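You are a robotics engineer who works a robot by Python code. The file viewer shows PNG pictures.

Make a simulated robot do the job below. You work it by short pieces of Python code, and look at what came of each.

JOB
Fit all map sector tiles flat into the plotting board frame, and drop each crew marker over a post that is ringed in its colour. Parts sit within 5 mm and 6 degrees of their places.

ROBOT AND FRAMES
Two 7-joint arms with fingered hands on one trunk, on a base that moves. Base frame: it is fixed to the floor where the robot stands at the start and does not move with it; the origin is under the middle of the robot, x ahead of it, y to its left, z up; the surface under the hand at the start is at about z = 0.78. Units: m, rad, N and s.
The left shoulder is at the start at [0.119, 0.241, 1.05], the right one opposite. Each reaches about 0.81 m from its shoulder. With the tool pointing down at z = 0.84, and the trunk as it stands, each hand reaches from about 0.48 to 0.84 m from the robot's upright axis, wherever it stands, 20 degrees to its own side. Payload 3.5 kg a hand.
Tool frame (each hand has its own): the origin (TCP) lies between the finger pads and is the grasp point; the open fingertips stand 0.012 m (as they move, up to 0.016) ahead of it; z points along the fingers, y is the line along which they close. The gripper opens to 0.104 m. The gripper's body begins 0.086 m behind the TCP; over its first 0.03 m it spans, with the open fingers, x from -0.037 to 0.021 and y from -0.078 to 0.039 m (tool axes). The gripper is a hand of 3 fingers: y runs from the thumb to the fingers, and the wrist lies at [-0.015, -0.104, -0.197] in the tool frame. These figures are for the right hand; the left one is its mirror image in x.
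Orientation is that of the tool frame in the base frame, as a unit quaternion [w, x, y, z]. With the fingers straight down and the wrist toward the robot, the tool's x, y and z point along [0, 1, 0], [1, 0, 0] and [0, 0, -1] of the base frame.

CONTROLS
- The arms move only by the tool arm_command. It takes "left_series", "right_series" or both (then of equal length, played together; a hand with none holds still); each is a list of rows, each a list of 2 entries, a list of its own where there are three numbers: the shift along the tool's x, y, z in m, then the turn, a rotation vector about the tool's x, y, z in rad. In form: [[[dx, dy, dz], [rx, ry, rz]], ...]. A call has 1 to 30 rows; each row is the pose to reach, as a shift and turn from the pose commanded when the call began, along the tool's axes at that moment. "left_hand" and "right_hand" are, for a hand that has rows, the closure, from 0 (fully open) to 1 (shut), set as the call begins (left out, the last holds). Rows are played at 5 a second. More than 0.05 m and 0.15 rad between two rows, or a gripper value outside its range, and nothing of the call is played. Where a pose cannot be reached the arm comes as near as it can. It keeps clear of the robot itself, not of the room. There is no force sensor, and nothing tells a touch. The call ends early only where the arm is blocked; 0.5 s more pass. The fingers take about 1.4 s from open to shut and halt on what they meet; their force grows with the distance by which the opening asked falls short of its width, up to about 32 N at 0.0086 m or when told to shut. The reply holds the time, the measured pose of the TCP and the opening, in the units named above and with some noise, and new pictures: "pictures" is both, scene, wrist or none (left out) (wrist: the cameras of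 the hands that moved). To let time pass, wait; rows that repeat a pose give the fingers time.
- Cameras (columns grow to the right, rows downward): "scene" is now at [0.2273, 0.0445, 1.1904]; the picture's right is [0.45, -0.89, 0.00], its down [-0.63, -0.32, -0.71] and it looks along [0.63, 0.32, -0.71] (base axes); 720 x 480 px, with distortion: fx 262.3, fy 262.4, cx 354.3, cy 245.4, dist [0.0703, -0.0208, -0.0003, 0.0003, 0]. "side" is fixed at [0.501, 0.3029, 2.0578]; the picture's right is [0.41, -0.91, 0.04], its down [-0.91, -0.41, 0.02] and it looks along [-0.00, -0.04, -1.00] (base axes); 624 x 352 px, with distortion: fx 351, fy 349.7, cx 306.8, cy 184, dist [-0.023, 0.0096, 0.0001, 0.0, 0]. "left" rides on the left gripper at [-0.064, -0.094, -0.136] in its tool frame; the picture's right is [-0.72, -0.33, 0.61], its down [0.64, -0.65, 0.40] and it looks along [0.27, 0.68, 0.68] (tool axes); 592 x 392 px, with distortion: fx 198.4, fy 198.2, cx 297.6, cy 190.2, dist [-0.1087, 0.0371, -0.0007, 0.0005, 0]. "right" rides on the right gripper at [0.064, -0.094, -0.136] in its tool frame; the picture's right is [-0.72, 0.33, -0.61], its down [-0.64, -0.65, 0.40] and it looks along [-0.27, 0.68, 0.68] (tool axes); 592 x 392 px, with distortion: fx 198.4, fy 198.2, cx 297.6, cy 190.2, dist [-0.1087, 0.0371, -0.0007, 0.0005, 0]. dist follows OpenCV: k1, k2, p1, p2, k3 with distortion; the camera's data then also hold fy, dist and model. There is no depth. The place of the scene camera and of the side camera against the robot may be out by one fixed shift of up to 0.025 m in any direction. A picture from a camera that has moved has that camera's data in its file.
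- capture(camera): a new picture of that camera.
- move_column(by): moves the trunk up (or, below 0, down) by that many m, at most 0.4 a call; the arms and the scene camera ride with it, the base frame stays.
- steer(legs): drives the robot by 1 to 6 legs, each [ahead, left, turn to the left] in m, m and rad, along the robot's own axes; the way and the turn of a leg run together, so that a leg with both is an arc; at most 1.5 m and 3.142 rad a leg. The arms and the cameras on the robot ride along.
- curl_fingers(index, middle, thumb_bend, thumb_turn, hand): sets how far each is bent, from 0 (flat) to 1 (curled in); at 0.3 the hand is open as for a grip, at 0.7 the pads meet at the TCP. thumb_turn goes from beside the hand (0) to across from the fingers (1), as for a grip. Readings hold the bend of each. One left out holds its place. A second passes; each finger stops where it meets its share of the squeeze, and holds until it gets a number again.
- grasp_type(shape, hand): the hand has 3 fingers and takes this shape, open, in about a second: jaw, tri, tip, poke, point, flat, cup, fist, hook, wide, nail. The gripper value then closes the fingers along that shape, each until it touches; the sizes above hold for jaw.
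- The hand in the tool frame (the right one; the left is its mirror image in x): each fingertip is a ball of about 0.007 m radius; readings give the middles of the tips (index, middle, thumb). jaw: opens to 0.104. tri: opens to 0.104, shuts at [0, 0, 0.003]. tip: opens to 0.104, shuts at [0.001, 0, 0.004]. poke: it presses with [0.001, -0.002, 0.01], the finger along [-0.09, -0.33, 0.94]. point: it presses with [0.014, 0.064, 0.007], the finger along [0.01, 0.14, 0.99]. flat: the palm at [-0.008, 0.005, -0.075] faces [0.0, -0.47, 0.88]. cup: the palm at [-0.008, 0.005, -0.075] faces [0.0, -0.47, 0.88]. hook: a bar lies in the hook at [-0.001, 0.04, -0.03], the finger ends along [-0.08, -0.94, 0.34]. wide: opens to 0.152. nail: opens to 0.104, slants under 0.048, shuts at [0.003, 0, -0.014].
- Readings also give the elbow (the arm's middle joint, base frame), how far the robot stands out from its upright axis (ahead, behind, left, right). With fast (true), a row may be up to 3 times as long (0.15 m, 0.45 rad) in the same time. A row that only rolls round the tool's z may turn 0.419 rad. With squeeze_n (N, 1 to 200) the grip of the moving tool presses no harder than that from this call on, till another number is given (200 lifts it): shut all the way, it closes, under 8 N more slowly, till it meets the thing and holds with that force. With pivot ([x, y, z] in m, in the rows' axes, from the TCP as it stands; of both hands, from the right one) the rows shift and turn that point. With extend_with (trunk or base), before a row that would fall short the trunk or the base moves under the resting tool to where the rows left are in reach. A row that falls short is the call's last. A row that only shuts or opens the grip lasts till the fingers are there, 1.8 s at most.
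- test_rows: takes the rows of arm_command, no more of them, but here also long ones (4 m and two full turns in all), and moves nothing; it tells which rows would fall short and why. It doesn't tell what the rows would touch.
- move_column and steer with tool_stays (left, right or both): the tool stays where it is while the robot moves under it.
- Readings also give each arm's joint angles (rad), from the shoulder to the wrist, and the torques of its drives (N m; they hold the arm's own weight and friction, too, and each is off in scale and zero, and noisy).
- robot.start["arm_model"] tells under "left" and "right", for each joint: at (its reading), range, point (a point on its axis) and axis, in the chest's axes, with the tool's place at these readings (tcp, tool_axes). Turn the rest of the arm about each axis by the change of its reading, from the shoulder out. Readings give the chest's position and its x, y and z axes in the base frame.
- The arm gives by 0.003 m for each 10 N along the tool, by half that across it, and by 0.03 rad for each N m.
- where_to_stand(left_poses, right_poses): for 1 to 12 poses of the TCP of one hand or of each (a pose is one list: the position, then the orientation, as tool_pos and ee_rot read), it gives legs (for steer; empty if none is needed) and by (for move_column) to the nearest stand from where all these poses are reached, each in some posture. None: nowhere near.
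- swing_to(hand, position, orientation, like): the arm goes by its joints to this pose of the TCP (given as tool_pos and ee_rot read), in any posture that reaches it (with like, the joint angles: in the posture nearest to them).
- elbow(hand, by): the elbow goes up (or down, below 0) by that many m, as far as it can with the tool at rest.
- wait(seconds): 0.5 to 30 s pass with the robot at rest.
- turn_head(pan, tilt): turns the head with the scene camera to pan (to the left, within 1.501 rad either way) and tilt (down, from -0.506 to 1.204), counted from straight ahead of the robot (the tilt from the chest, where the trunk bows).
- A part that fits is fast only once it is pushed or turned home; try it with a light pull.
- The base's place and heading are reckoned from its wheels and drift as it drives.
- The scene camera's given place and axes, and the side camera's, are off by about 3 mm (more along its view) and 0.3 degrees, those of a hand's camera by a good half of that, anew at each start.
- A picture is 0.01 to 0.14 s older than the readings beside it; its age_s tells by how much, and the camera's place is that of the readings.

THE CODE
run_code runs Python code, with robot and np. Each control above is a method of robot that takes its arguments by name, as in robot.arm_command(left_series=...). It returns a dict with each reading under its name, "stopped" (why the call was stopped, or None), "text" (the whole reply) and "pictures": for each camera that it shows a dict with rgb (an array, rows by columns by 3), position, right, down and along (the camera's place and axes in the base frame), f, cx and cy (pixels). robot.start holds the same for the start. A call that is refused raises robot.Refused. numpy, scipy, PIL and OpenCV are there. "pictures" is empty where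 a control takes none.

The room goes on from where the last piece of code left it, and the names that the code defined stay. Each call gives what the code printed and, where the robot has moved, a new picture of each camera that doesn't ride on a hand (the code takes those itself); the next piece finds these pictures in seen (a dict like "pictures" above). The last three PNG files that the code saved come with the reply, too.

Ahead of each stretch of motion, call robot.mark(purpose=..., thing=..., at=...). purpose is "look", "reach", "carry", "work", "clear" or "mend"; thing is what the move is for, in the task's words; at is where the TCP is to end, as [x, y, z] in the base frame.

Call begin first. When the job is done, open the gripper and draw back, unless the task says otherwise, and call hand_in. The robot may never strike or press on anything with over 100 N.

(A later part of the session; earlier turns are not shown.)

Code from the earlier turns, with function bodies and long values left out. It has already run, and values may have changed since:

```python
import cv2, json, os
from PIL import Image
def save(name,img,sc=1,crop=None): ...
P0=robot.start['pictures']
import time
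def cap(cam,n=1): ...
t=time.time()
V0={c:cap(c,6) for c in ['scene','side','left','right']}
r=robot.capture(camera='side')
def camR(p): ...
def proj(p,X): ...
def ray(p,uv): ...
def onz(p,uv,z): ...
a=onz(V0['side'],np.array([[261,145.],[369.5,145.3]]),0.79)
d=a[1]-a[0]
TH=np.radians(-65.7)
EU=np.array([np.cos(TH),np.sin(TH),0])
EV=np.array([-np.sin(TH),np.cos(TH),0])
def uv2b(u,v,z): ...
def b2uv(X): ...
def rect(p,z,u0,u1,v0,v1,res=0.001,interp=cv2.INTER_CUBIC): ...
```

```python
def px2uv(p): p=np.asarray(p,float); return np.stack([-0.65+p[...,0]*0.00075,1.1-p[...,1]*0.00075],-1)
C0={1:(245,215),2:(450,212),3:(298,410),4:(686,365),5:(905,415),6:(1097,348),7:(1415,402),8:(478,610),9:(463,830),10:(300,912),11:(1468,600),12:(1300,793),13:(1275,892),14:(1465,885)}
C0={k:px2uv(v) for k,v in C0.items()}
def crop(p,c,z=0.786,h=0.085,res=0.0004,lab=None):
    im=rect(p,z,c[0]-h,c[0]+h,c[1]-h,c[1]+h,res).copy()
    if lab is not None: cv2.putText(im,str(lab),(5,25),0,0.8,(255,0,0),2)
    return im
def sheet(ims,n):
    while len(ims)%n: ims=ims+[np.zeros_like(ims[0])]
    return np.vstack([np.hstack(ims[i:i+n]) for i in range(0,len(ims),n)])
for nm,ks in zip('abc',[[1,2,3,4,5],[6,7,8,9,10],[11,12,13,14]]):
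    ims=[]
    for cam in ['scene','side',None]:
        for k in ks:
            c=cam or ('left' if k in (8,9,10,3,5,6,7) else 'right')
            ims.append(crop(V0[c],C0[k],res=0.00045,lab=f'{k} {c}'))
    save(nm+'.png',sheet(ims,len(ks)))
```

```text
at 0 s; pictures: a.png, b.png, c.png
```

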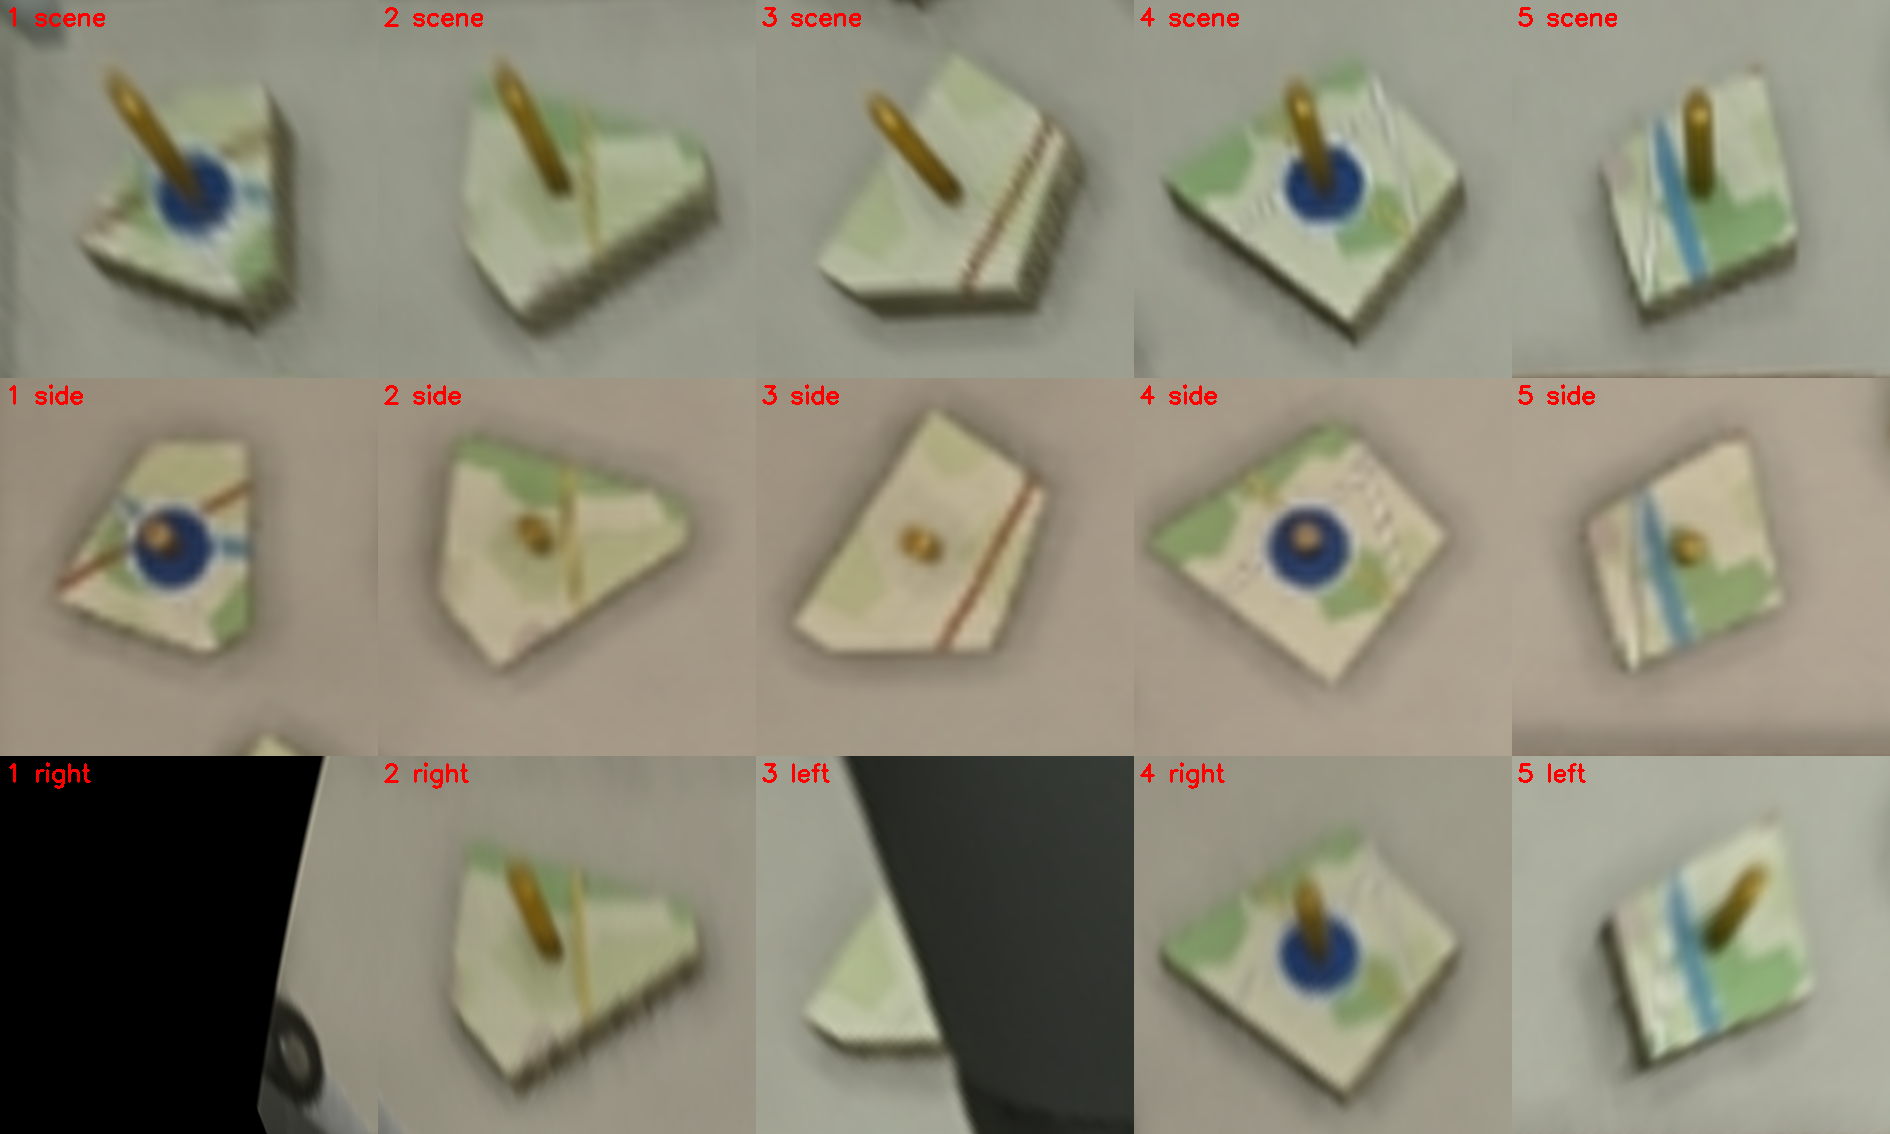

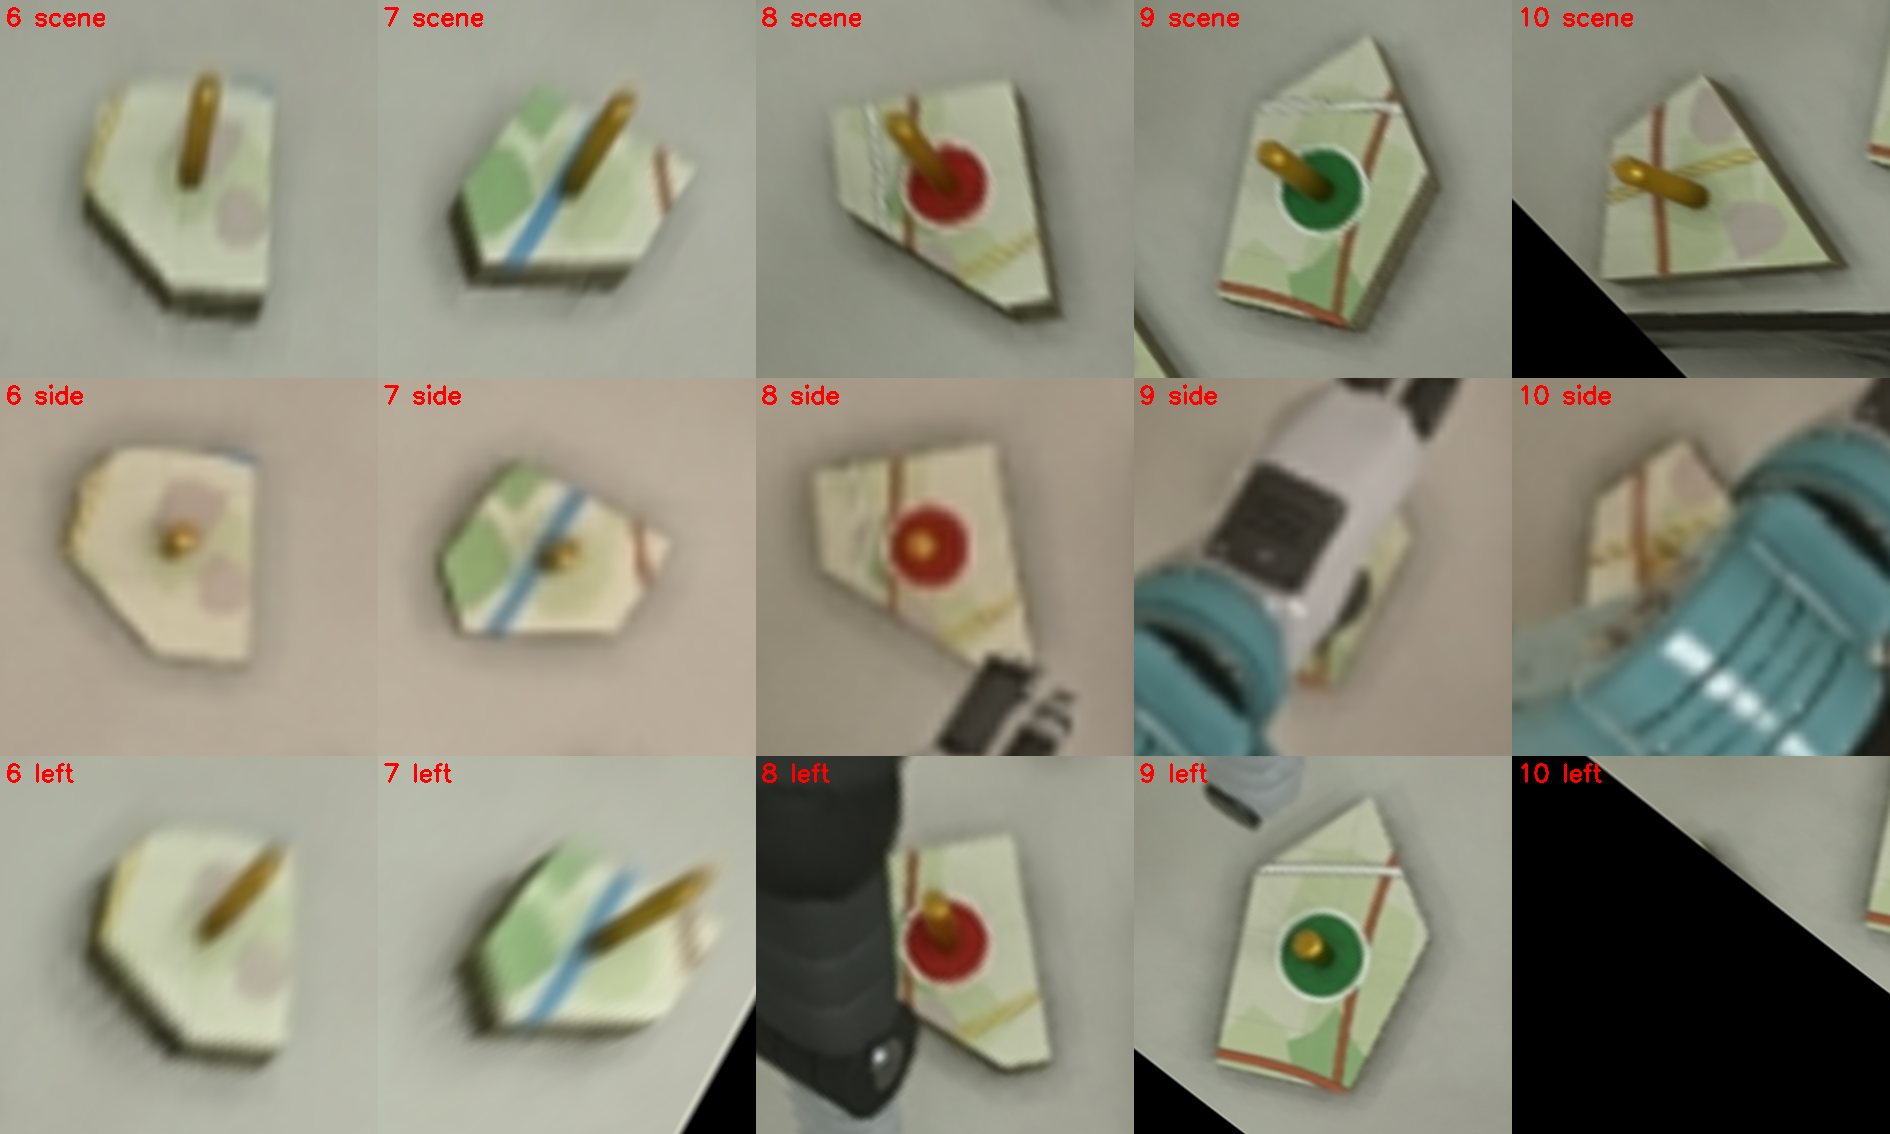

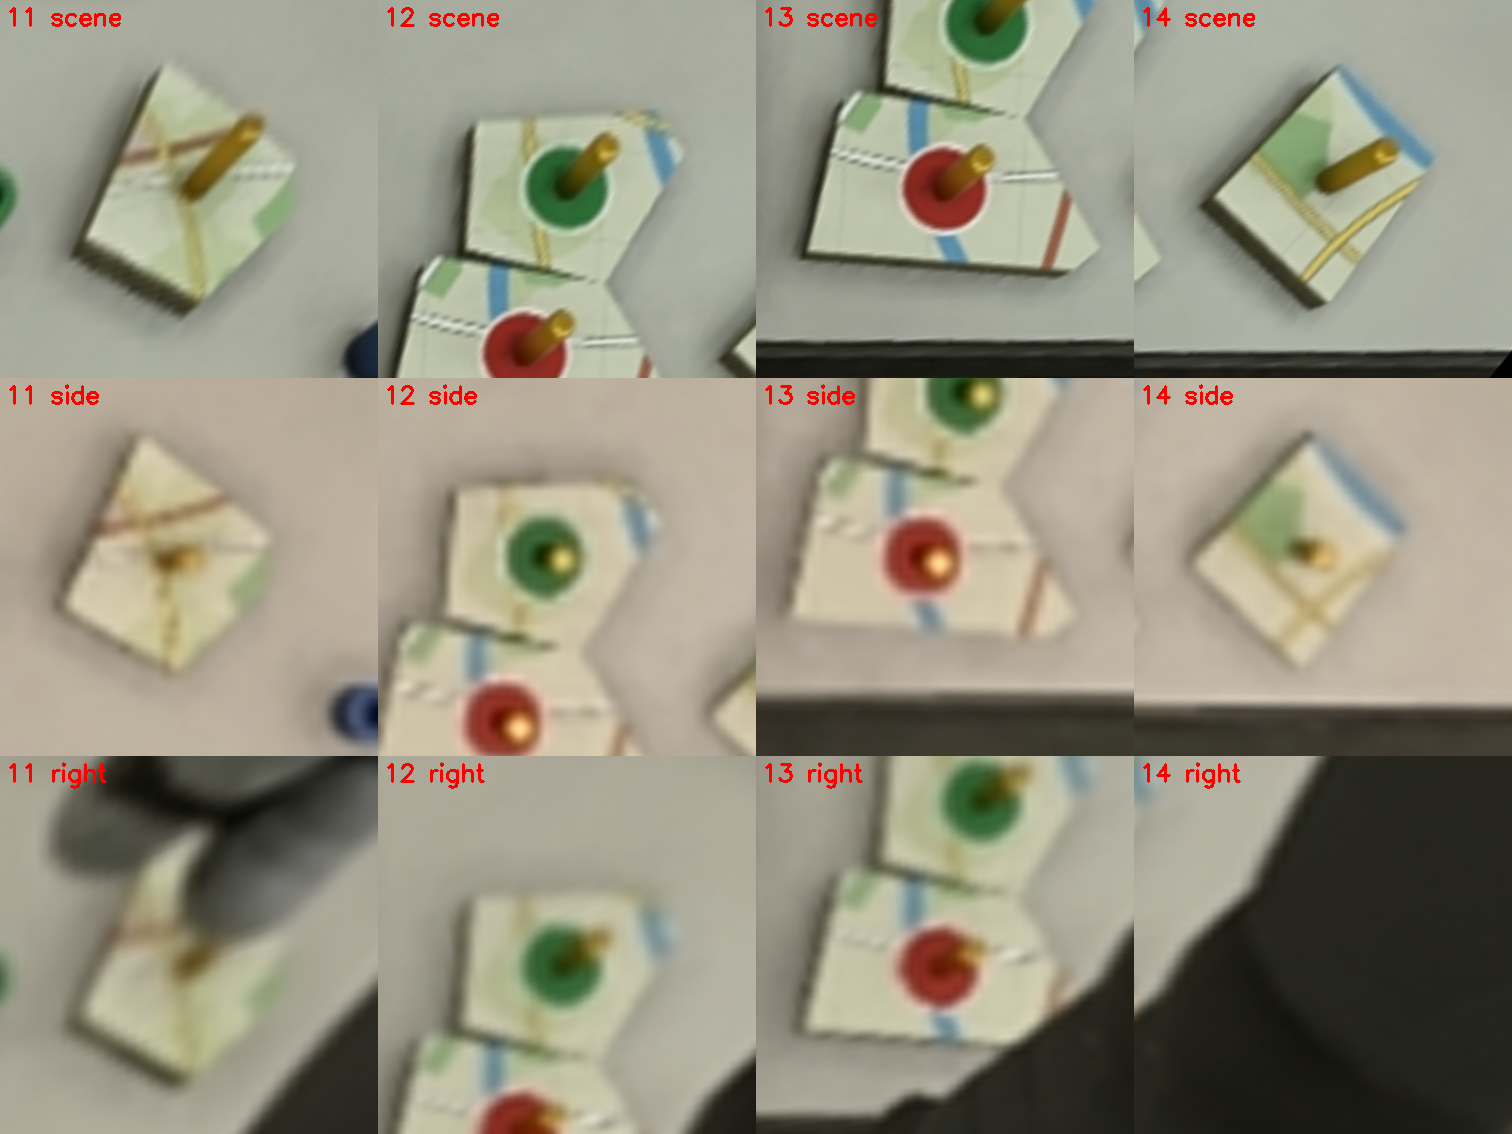

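```python
raw={1:('side',0,378,[(57,597),(152,443),(247,442),(251,632),(212,655)]),
2:('side',378,378,[(456,432),(685,498),(690,535),(498,672),(439,594)]),
3:('side',756,378,[(932,408),(1047,490),(993,651),(830,653),(792,623)]),
4:('side',1134,378,[(1146,545),(1335,418),(1448,537),(1332,686)]),
5:('side',1512,378,[(1585,522),(1742,428),(1783,604),(1628,671)]),
6:('side',0,378,[(105,447),(258,452),(247,662),(157,657),(66,550)]),
7:('side',378,378,[(515,455),(671,540),(619,633),(462,632),(440,562)]),
8:('scene',756,0,[(830,110),(1010,80),(1048,298),(1008,306),(838,203)]),
9:('left',1134,756,[(1370,795),(1430,935),(1349,1092),(1215,1063),(1257,868)]),
10:('scene',1512,0,[(1702,75),(1832,262),(1603,277),(1611,135)]),
11:('side',0,378,[(143,432),(272,537),(262,585),(175,674),(62,605)]),
12:('scene',378,0,[(476,120),(655,109),(684,153),(607,283),(470,248)]),
13:('scene',756,0,[(845,103),(860,91),(1023,117),(1100,246),(1075,270),(808,253)]),
14:('scene',1134,0,[(1340,66),(1435,160),(1329,303),(1213,196)])}
POLY0={}
for k,(cam,ox,oy,pts) in raw.items():
    p=np.array(pts,float)-[ox,oy]
    q=np.stack([C0[k][0]-0.085+p[:,0]*0.00045,C0[k][1]+0.085-p[:,1]*0.00045],-1)[::-1]
    POLY0[k]=q
def area(q): return 0.5*np.sum(q[:,0]*np.roll(q[:,1],-1)-q[:,1]*np.roll(q[:,0],-1))
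def centroid(q):
    c=q[:,0]*np.roll(q[:,1],-1)-q[:,1]*np.roll(q[:,0],-1); return ((q+np.roll(q,-1,0))*c[:,None]).sum(0)/(3*c.sum())
def desc(q):
    e=np.roll(q,-1,0)-q; L=np.linalg.norm(e,axis=1); a=np.arctan2(e[:,1],e[:,0]); ia=180-np.degrees((a-np.roll(a,1))%(2*np.pi))
    return ' '.join(f'<{ia[i]:.0f}> e{i}:{L[i]*1000:.0f}' for i in range(len(q)))
tot=0
for k,q in POLY0.items():
    print(k,f'{area(q)*1e6:.0f}',desc(q),np.round(centroid(q),3)); tot+=area(q)
print(tot, sum(np.linalg.norm(np.roll(q,-1,0)-q,axis=1).sum() for q in POLY0.values()))
print(0.362*0.262-0.055**2/2)
```

```text
1 5780 <129> e0:20 <119> e1:86 <91> e2:43 <122> e3:81 <79> e4:74 [-0.472  0.947]
2 7175 <137> e0:44 <92> e1:106 <118> e2:17 <114> e3:107 <80> e4:73 [-0.324  0.952]
3 7598 <95> e0:22 <141> e1:73 <109> e2:76 <107> e3:64 <88> e4:115 [-0.433  0.799]
4 8192 <91> e0:85 <99> e1:74 <100> e2:102 <71> e3:105 [-0.142  0.834]
5 5818 <83> e0:76 <100> e1:81 <72> e2:82 <105> e3:70 [0.022 0.794]
6 6518 <119> e0:63 <134> e1:41 <90> e2:95 <89> e3:69 <109> e4:50 [0.166 0.848]
7 5505 <128> e0:33 <108> e1:71 <119> e2:48 <89> e3:80 <96> e4:59 [0.403 0.802]
8 6544 <126> e0:89 <137> e1:18 <91> e2:100 <90> e3:82 <95> e4:42 [-0.291  0.645]
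9 8114 <135> e0:90 <90> e1:62 <105> e2:79 <130> e3:69 <80> e4:61 [-0.303  0.473]
10 5793 <127> e0:64 <83> e1:103 <59> e2:102 <91> e3:49 [-0.427  0.413]
11 5699 <96> e0:60 <103> e1:56 <147> e2:22 <117> e3:75 <76> e4:86 [0.441 0.653]
12 5622 <102> e0:64 <106> e1:68 <116> e2:24 <120> e3:81 <96> e4:58 [0.326 0.506]
13 7554 <80> e0:120 <133> e1:16 <103> e2:68 <130> e3:74 <132> e4:9 <143> e5:70 [0.307 0.431]
14 5287 <88> e0:71 <84> e1:80 <98> e2:60 <90> e3:82 [0.451 0.439]
0.09119719124999999 4.5371698057595395
0.0933315
at 0 s; pictures: none, as the robot has not moved
```

```python
W,H,CH=362.,262.,55.
FR=np.array([[0,0],[W,0],[W,H-CH],[W-CH,H],[0,H]])
SH={k:(q-centroid(q))*1000 for k,q in POLY0.items()}
def R2(a): return np.array([[np.cos(a),-np.sin(a)],[np.sin(a),np.cos(a)]])
def inter(a,b):
    return cv2.intersectConvexConvex(a.astype(np.float32),b.astype(np.float32))[0]
def inset(q,d):
    e=np.roll(q,-1,0)-q; e/=np.linalg.norm(e,axis=1)[:,None]; n=np.stack([-e[:,1],e[:,0]],1); c=(n*q).sum(1)+d
    return np.array([np.linalg.solve(np.array([n[i-1],n[i]]),[c[i-1],c[i]]) for i in range(len(q))])
def segs_of(placed):
    S=[(FR[i],FR[(i+1)%5]) for i in range(5)]   # free space on the left
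    for k,(a,t,q) in placed.items():
        S+=[(q[(i+1)%len(q)],q[i]) for i in range(len(q))]
    return S
def inside(q,p,m=0):
    e=np.roll(q,-1,0)-q; e=e/np.linalg.norm(e,axis=1)[:,None]; return np.all(e[:,0]*(p[1]-q[:,1])-e[:,1]*(p[0]-q[:,0])>m)
def corners(placed):
    S=segs_of(placed); out=[]
    for i,(a0,a1) in enumerate(S):
        la=np.linalg.norm(a1-a0); da=(a1-a0)/la
        for j,(b0,b1) in enumerate(S):
            if i==j: continue
            lb=np.linalg.norm(b1-b0); db=(b1-b0)/lb
            cr=db[0]*da[1]-db[1]*da[0]   # come in by b, leave by a, left turn
            if cr<0.25: continue
            s,t=np.linalg.solve(np.array([da,-db]).T,b0-a0)
            if not(-6<s<la-12 and 12<t<lb+6): continue
            P=a0+s*da; bis=(da-db); bis/=np.linalg.norm(bis); ang=np.pi-np.arctan2(cr,da@db)
            ok=True
            for pp in [P+bis*10/np.sin(ang/2)*0.6, P+da*10+np.array([-da[1],da[0]])*4.5,P-db*10+np.array([-db[1],db[0]])*4.5]:
                if not inside(FR,pp) or any(inside(v[2],pp) for v in placed.values()): ok=False;break
            if ok: out.append((ang,P,da,db,la-s,t))
    return out
def contact(q,S):
    c=0
    for i in range(len(q)):
        p0,p1=q[i],q[(i+1)%len(q)]; L=np.linalg.norm(p1-p0); d=(p1-p0)/L; n=np.array([-d[1],d[0]])
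        for a0,a1 in S:
            la=np.linalg.norm(a1-a0); da=(a1-a0)/la
            if da@d<0.99: continue
            s0=max(0,(a0-p0)@d); s1=min(L,(a1-p0)@d)
            if s1-s0<3: continue
            na=np.array([-da[1],da[0]]); g0=(p0+d*s0-a0)@na; g1=(p0+d*s1-a0)@na
            c+=(s1-s0)*np.exp(-(g0*g0+g1*g1)/2/3.5**2)
    return c
def solve(beam=150):
    B=[(0,{})]
    for step in range(14):
        N=[]
        for sc,pl in B:
            cs=corners(pl)
            if not cs: continue
            cs.sort(key=lambda c:c[0]-0.002*min(c[4],c[5],80)); ang,P,da,db,_,_=cs[0]; S=segs_of(pl)
            for k,s in SH.items():
                if k in pl: continue
                for i in range(len(s)):
                    e=s[(i+1)%len(s)]-s[i]; f=s[i-1]-s[i]
                    ia=np.arccos(e@f/np.linalg.norm(e)/np.linalg.norm(f))
                    if ia>ang+0.13: continue
                    if ang-ia>0.13 and ang-ia<0.85: continue
                    a=np.arctan2(da[1],da[0])-np.arctan2(e[1],e[0])
                    if abs(ang-ia)<=0.13: a+=(ang-ia)*np.linalg.norm(f)**2/(np.linalg.norm(f)**2+np.linalg.norm(e)**2)
                    q=s@R2(a).T; t=P-q[i]; q=q+t
                    qi=inset(q,1.5)
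                    ov=area(qi)-inter(qi,FR)+sum(inter(qi,v[2]) for v in pl.values())
                    if ov>200: continue
                    n=dict(pl); n[k]=(a,t,q); N.append((sc+contact(q,S)-0.5*ov,n))
        N.sort(key=lambda x:-x[0]); B=N[:beam]; print(step,len(N),[round(b[0]) for b in B[:4]])
        if not B: break
        last=B
    return last
t=time.time(); B=solve(120); print(time.time()-t)
def drawsol(pl,sc=2):
    im=np.full((int(H*sc)+20,int(W*sc)+20,3),255,np.uint8)
    f=lambda q:np.stack([q[...,0]*sc+10,(H-q[...,1])*sc+10],-1).astype(np.int32)
    cv2.polylines(im,[f(FR)],True,(0,0,0),1)
    for k,(a,t,q) in pl.items():
        cv2.polylines(im,[f(q)],True,(255,0,0),1,cv2.LINE_AA); cv2.putText(im,str(k),tuple(int(x) for x in f(t)),0,0.7,(0,0,255),2)
    return im
save('a.png',sheet([drawsol(b[1]) for b in B[:4]],2))
```

```text
0 21 [187, 181, 163, 160]
1 118 [372, 343, 333, 331]
2 462 [529, 524, 513, 506]
3 487 [729, 677, 673, 670]
4 300 [910, 892, 889, 878]
5 283 [1056, 1045, 1040, 1040]
6 193 [1209, 1198, 1197, 1190]
7 148 [1416, 1355, 1355, 1319]
8 120 [1554, 1552, 1539, 1538]
9 93 [1656, 1649, 1648, 1645]
10 39 [1688, 1661, 1605, 1595]
11 12 [1652, 1651, 1641, 1633]
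12 1 [1638]
13 0 []
20.357833862304688
at 0 s; pictures: a.png
```

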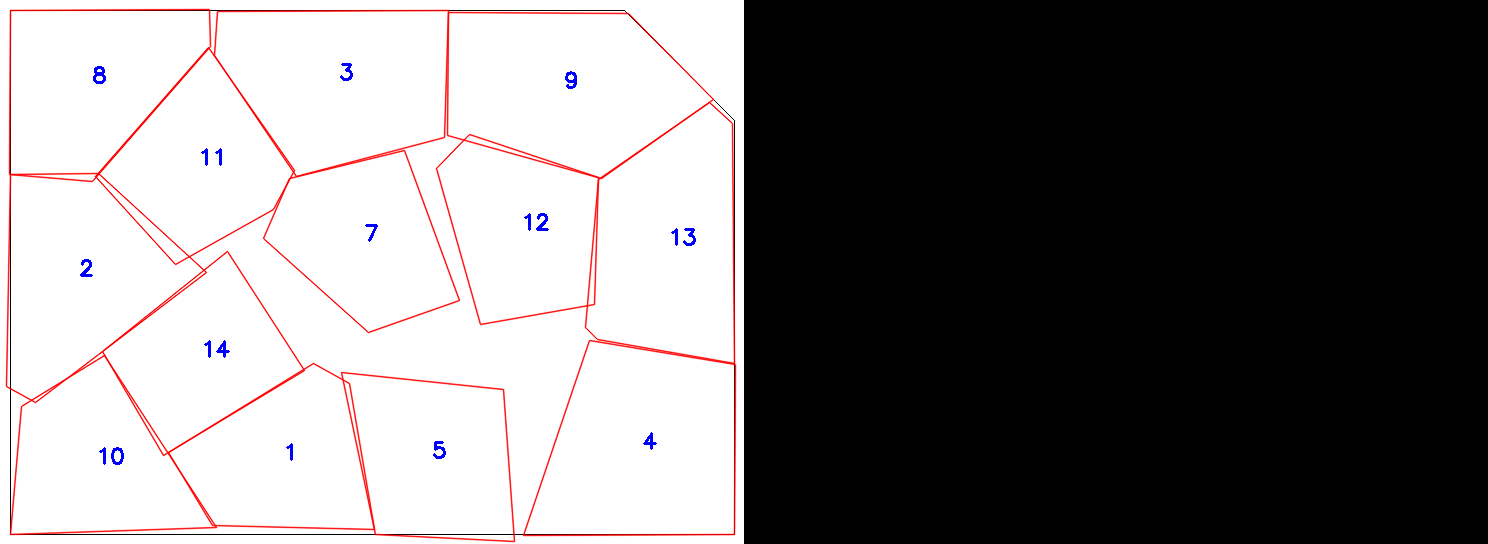

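```python
def matches(pl,tol=7):
    M=[];ks=list(pl)
    for ii,k in enumerate(ks):
        q=pl[k][2]
        for i in range(len(q)):
            p0,p1=q[i],q[(i+1)%len(q)]
            for j in range(5):
                a0,a1=FR[j],FR[(j+1)%5]; d=(a1-a0)/np.linalg.norm(a1-a0); n=np.array([-d[1],d[0]])
                if abs((p0-a0)@n)<tol and abs((p1-a0)@n)<tol and (p1-p0)@d>0.9*np.linalg.norm(p1-p0): M.append((k,i,0,j))
            for k2 in ks[:ii]:
                r=pl[k2][2]
                for j in range(len(r)):
                    if np.linalg.norm(r[j]-p1)<tol+3 and np.linalg.norm(r[(j+1)%len(r)]-p0)<tol+3: M.append((k,i,k2,j))
    return M
def refit(pl,M,gap=1.0):
    ks=list(pl); ix={k:i for i,k in enumerate(ks)}; A=[];b=[]
    def J(k,p,d):
        r=np.zeros(3*len(ks)); t=pl[k][1]; r[3*ix[k]:3*ix[k]+3]=[d@np.array([-(p-t)[1],(p-t)[0]]),d[0],d[1]]; return r
    for k,i,k2,j in M:
        q=pl[k][2]; p0,p1=q[i],q[(i+1)%len(q)]; d=(p1-p0)/np.linalg.norm(p1-p0); n=np.array([-d[1],d[0]])
        if k2==0:
            a0,a1=FR[j],FR[(j+1)%5]; d=(a1-a0)/np.linalg.norm(a1-a0); n=np.array([-d[1],d[0]])
            for p in (p0,p1): A.append(J(k,p,n)); b.append(gap/2-(p-a0)@n)
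        else:
            r=pl[k2][2]
            for p,pp in ((p0,r[(j+1)%len(r)]),(p1,r[j])):
                A.append(J(k,p,n)-J(k2,pp,n)); b.append(gap-(p-pp)@n)
                A.append(0.4*(J(k,p,d)-J(k2,pp,d))); b.append(-0.4*(p-pp)@d)
    A=np.array(A);b=np.array(b); x=np.linalg.solve(A.T@A+1e-3*np.eye(A.shape[1]),A.T@b); out={}
    for k in ks:
        a=pl[k][0]+x[3*ix[k]]; t=pl[k][1]+x[3*ix[k]+1:3*ix[k]+3]; out[k]=(a,t,SH[k]@R2(a).T+t)
    return out,np.sum((A@x-b)**2)
def grow(pl):
    M=matches(pl); used={(m[0],m[1]) for m in M}|{(m[2],m[3]) for m in M}
    best=None
    for k,(a,t,q) in pl.items():
        for i in range(len(q)):
            if (k,i) in used: continue
            p0,p1=q[i],q[(i+1)%len(q)]; L=np.linalg.norm(p1-p0)
            if L<38: continue
            C=[]
            for k2,s in SH.items():
                if k2 in pl: continue
                for j in range(len(s)):
                    e=s[(j+1)%len(s)]-s[j]
                    if abs(np.linalg.norm(e)-L)>8: continue
                    a2=np.arctan2(*(p0-p1)[::-1])-np.arctan2(e[1],e[0]); r=s@R2(a2).T; t2=(p0+p1)/2-(r[j]+r[(j+1)%len(s)])/2; r=r+t2
                    ri=inset(r,2.5); ov=area(ri)-inter(ri,FR)+sum(inter(ri,v[2]) for v in pl.values())
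                    if ov<120: C.append((k2,a2,t2,r))
            if best is None or len(C)<len(best): best=C
    return best or []
def score(pl):
    M=matches(pl); pl,e=refit(pl,M); M=matches(pl,5); pl,e=refit(pl,M)
    L=sum(np.linalg.norm(pl[k][2][i]-pl[k][2][(i+1)%len(pl[k][2])])*(1 if k2 else 0.7) for k,i,k2,j in M)
    return L-1.0*e,pl
B0=[]
for k,s in SH.items():
    for i in range(len(s)):
        e=s[(i+1)%len(s)]-s[i]; f=s[i-1]-s[i]; ia=np.arccos(e@f/np.linalg.norm(e)/np.linalg.norm(f))
        if abs(ia-np.pi/2)<0.06:
            a=-np.pi/2-np.arctan2(e[1],e[0]); q=s@R2(a).T; t=FR[4]-q[i]; B0.append((0,{k:(a,t,q+t)}))
Bm=B0
for step in range(13):
    N=[]
    for sc,pl in Bm:
        for k2,a,t,r in grow(pl):
            n=dict(pl); n[k2]=(a,t,r); N.append(score(n))
    N.sort(key=lambda x:-x[0]); print(step,len(N),[round(b[0]) for b in N[:4]])
    if not N: break
    Bm=N[:60]
save('a.png',sheet([drawsol(b[1]) for b in Bm[:4]],2))
```

```text
0 25 [258, 256, 247, 247]
1 50 [420, 402, 385, 380]
2 47 [537, 532, 507, 505]
3 20 [650, 617, 616, 613]
4 9 [735, 709, 705, 703]
5 4 [953, 880, 821, 809]
6 4 [1162, 1023, 1021, 1014]
7 0 []
at 0 s; pictures: a.png
```

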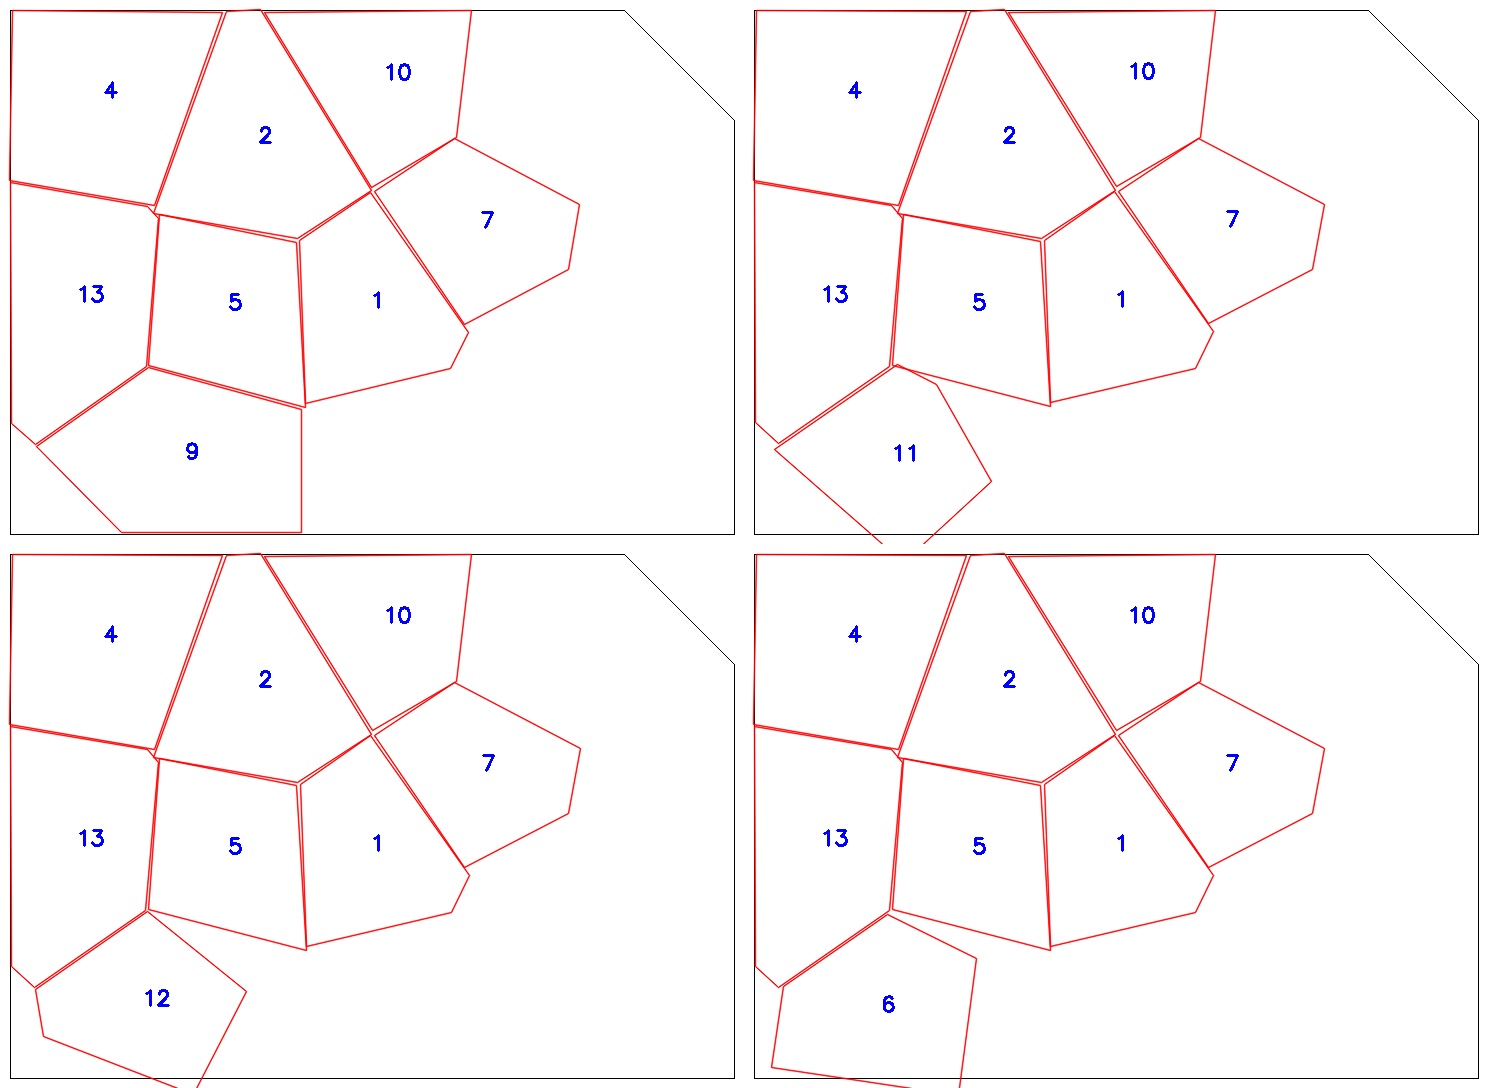

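```python
pl={k:(a+np.pi,np.array([W,H])-t,np.array([W,H])-q) for k,(a,t,q) in Bm[0][1].items()}
Bm=[(0,pl)]
for step in range(6):
    N=[]
    for sc,pl in Bm:
        for k2,a,t,r in grow(pl):
            n=dict(pl); n[k2]=(a,t,r); N.append(score(n))
    N.sort(key=lambda x:-x[0]); print(step,len(N),[round(b[0]) for b in N[:4]])
    if not N: break
    Bm=N[:60]
SOL=Bm[0][1]
def mosaic(SOL,cams,sc=3,poly=None,z=0.786):
    im=np.full((int(H*sc)+20,int(W*sc)+20,3),40,np.uint8)
    X,Y=np.meshgrid((np.arange(im.shape[1])-10)/sc,H-(np.arange(im.shape[0])-10)/sc)
    f=lambda q:np.stack([q[...,0]*sc+10,(H-q[...,1])*sc+10],-1).round().astype(np.int32)
    for k,(a,t,q) in SOL.items():
        loc=(np.stack([X,Y],-1)-t)@R2(a)/1000+centroid(POLY0[k])
        p=V0[raw[k][0]]; m=proj(p,uv2b(loc[...,0],loc[...,1],np.full(X.shape,z))).astype(np.float32)
        w=cv2.remap(p['rgb'],m[...,0],m[...,1],cv2.INTER_CUBIC); mk=np.zeros(X.shape,np.uint8); cv2.fillPoly(mk,[f(q)],1); im[mk>0]=w[mk>0]
        cv2.polylines(im,[f(q)],True,(0,0,0),1,cv2.LINE_AA); cv2.putText(im,str(k),tuple(int(x) for x in f(t+[15,0])),0,0.7,(255,0,255),2)
    return im
save('a.png',mosaic(SOL,None,4))
for k,(a,t,q) in sorted(SOL.items()): print(k,round((np.degrees(a)+180)%360-180,1),t.round(1))
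```

```text
0 2 [1430, 1331]
1 4 [1576, 1490, 1490, 1488]
2 1 [1703]
3 0 []
1 -145.6 [182.4 148.3]
2 -93.9 [238.4  66.2]
3 -56.5 [162.3 227.1]
4 36.8 [315.7  43.7]
5 62.3 [253.4 149.8]
6 -177.1 [ 35.9 124. ]
7 -26.6 [126.4 108.8]
9 -78.0 [274.9 224.3]
10 -3.1 [175.6  34.8]
11 -15.7 [ 93.4 180.4]
13 93.9 [329.4 146. ]
at 0 s; pictures: a.png
```

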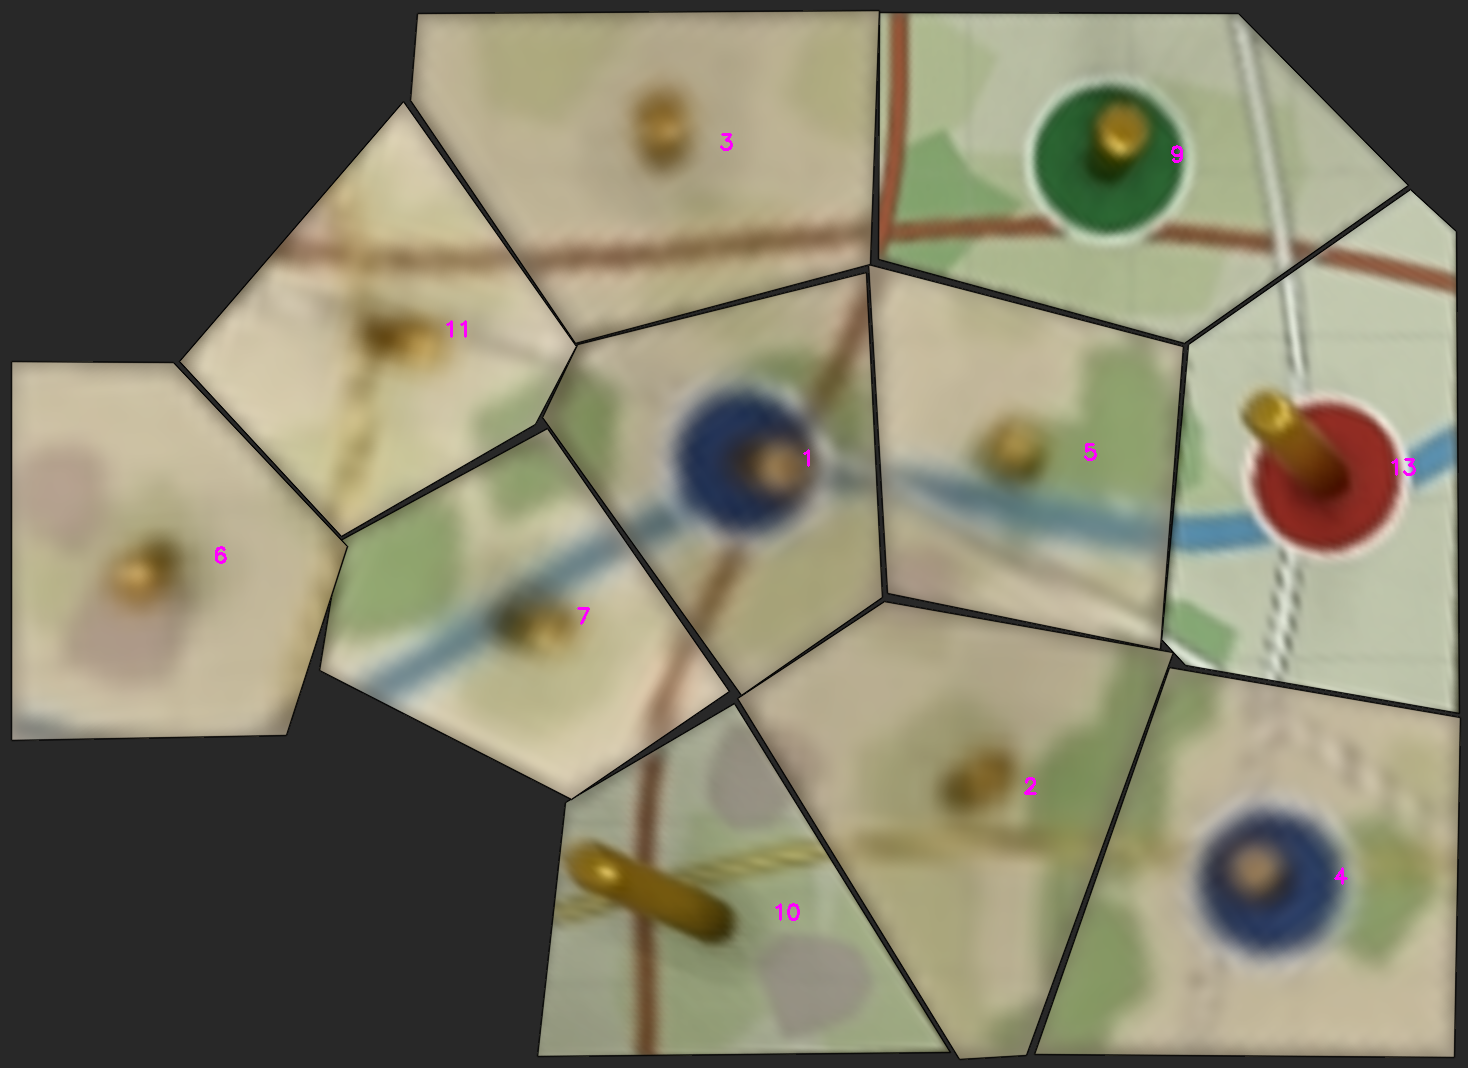

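```python
try:
    import matplotlib; matplotlib.use('Agg'); import matplotlib.pyplot as plt; print('mpl ok')
except Exception as e: print(e)
def esf(p,A,B,half=5):
    s=np.linspace(0.15,0.85,200)[:,None]; uv=proj(p,A+(B-A)*s)
    t=uv[-1]-uv[0]; t/=np.linalg.norm(t); n=np.array([-t[1],t[0]])
    x0,y0=np.floor(uv.min(0)-half).astype(int); x1,y1=np.ceil(uv.max(0)+half).astype(int)
    X,Y=np.meshgrid(np.arange(x0,x1+1),np.arange(y0,y1+1)); Pp=np.stack([X.ravel(),Y.ravel()],1)
    al=(Pp-uv[0])@t; ok=(al>0)&(al<(uv[-1]-uv[0])@t); Pp=Pp[ok]; al=al[ok]
    d=(Pp-uv[0])@n-np.interp(al,(uv-uv[0])@t,(uv-uv[0])@n)
    v=p['f32'][Pp[:,1],Pp[:,0]]
    return [np.round(v[np.abs(d-c)<0.25].mean(0)[1]) if (np.abs(d-c)<0.25).any() else -1 for c in np.arange(-half,half+.1,0.5)]
def pv(k,i,z=0.786): q=POLY0[k][i%len(POLY0[k])]; return uv2b(q[0],q[1],z)
np.set_printoptions(linewidth=220,suppress=True,precision=4)
for cam,k,i in [('side',4,3),('side',3,4),('side',3,2),('side',11,4),('scene',14,0),('scene',14,1),('scene',14,3),('scene',13,0),('scene',13,2),('scene',8,2),('scene',8,3),('left',9,0),('left',9,2),('left',9,3),('left',9,4),('right',4,3),('right',4,0)]:
    print(cam,k,i,np.array(esf(V0[cam],pv(k,i),pv(k,i+1),6)).astype(int))
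save('a.png',V0['left']['rgb'][270:385,345:445],10)
save('b.png',V0['scene']['rgb'][300:375,195:300],10)
```

```text
No module named 'matplotlib'
side 4 3 [177 173 173 175 179 177 178 179 184 180 173 156 135 123 125 131 134 136 139 141 145 147 151 152 153]
side 3 4 [166 162 167 168 169 169 168 169 169 169 165 152 132 116 113 118 122 126 130 132 135 138 141 142 143]
side 3 2 [166 154 137 135 126 139 146 155 169 171 172 151 132 118 116 122 130 133 136 137 139 142 145 148 150]
side 11 4 [174 175 180 187 185 185 181 179 175 171 175 156 128 104 104 115 127 134 139 142 144 150 154 159 162]
scene 14 0 [196 195 195 197 196 195 195 197 198 198 196 178 139  97  69  58  55  53  52  55  71  96 114 122 127]
scene 14 1 [184 185 189 185 191 184 192 183 198 184 200 169 163 157 157 160 162 163 164 165 166 167 168 170 172]
scene 14 3 [176 176 176 175 176 176 176 178 175 178 173 157 124  95  77  71  77  85  91  98 108 114 121 126 127]
scene 13 0 [191 190 191 191 191 191 191 192 192 192 184 144 108  79  62  64  74  97 119 124 127 130 132 134 135]
scene 13 2 [188 182 174 188 179 182 184 178 186 184 175 184 169 163 161 162 164 166 167 168 168 168 169 169 168]
scene 8 2 [174 173 173 175 173 175 172 173 175 175 176 167 141 108  87  78  86 100 109 116 121 124 126 128 129]
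scene 8 3 [139 158 138 160 145 161 146 155 151 155 167 153 157 148 149 150 151 153 154 154 155 155 156 156 157]
left 9 0 [182 182 183 183 184 183 184 184 186 185 182 173 154 132 118 113 117 122 127 131 133 134 137 140 142]
left 9 2 [172 176 177 179 179 179 179 180 181 180 170 150 127 114 111 113 117 121 125 129 132 134 136 139 141]
left 9 3 [168 178 171 184 179 184 185 181 185 173 174 154 139 128 123 125 131 136 140 142 145 148 149 151 152]
left 9 4 [180  -1 181  -1 182  -1 182  -1 182  -1 171  -1 137  -1 126  -1 135  -1 142  -1 144  -1 145  -1 150]
right 4 3 [133 147 155 158 159 162 164 162 164 168 168 169 172 174 166 147 121  90  78  87 102 113 118 122 126]
right 4 0 [145 147 157 160 161 163 160 159 158 159 162 162 166 166 171 169 172 162 142 119 102  98 107 113 124]
at 0 s; pictures: a.png, b.png
```

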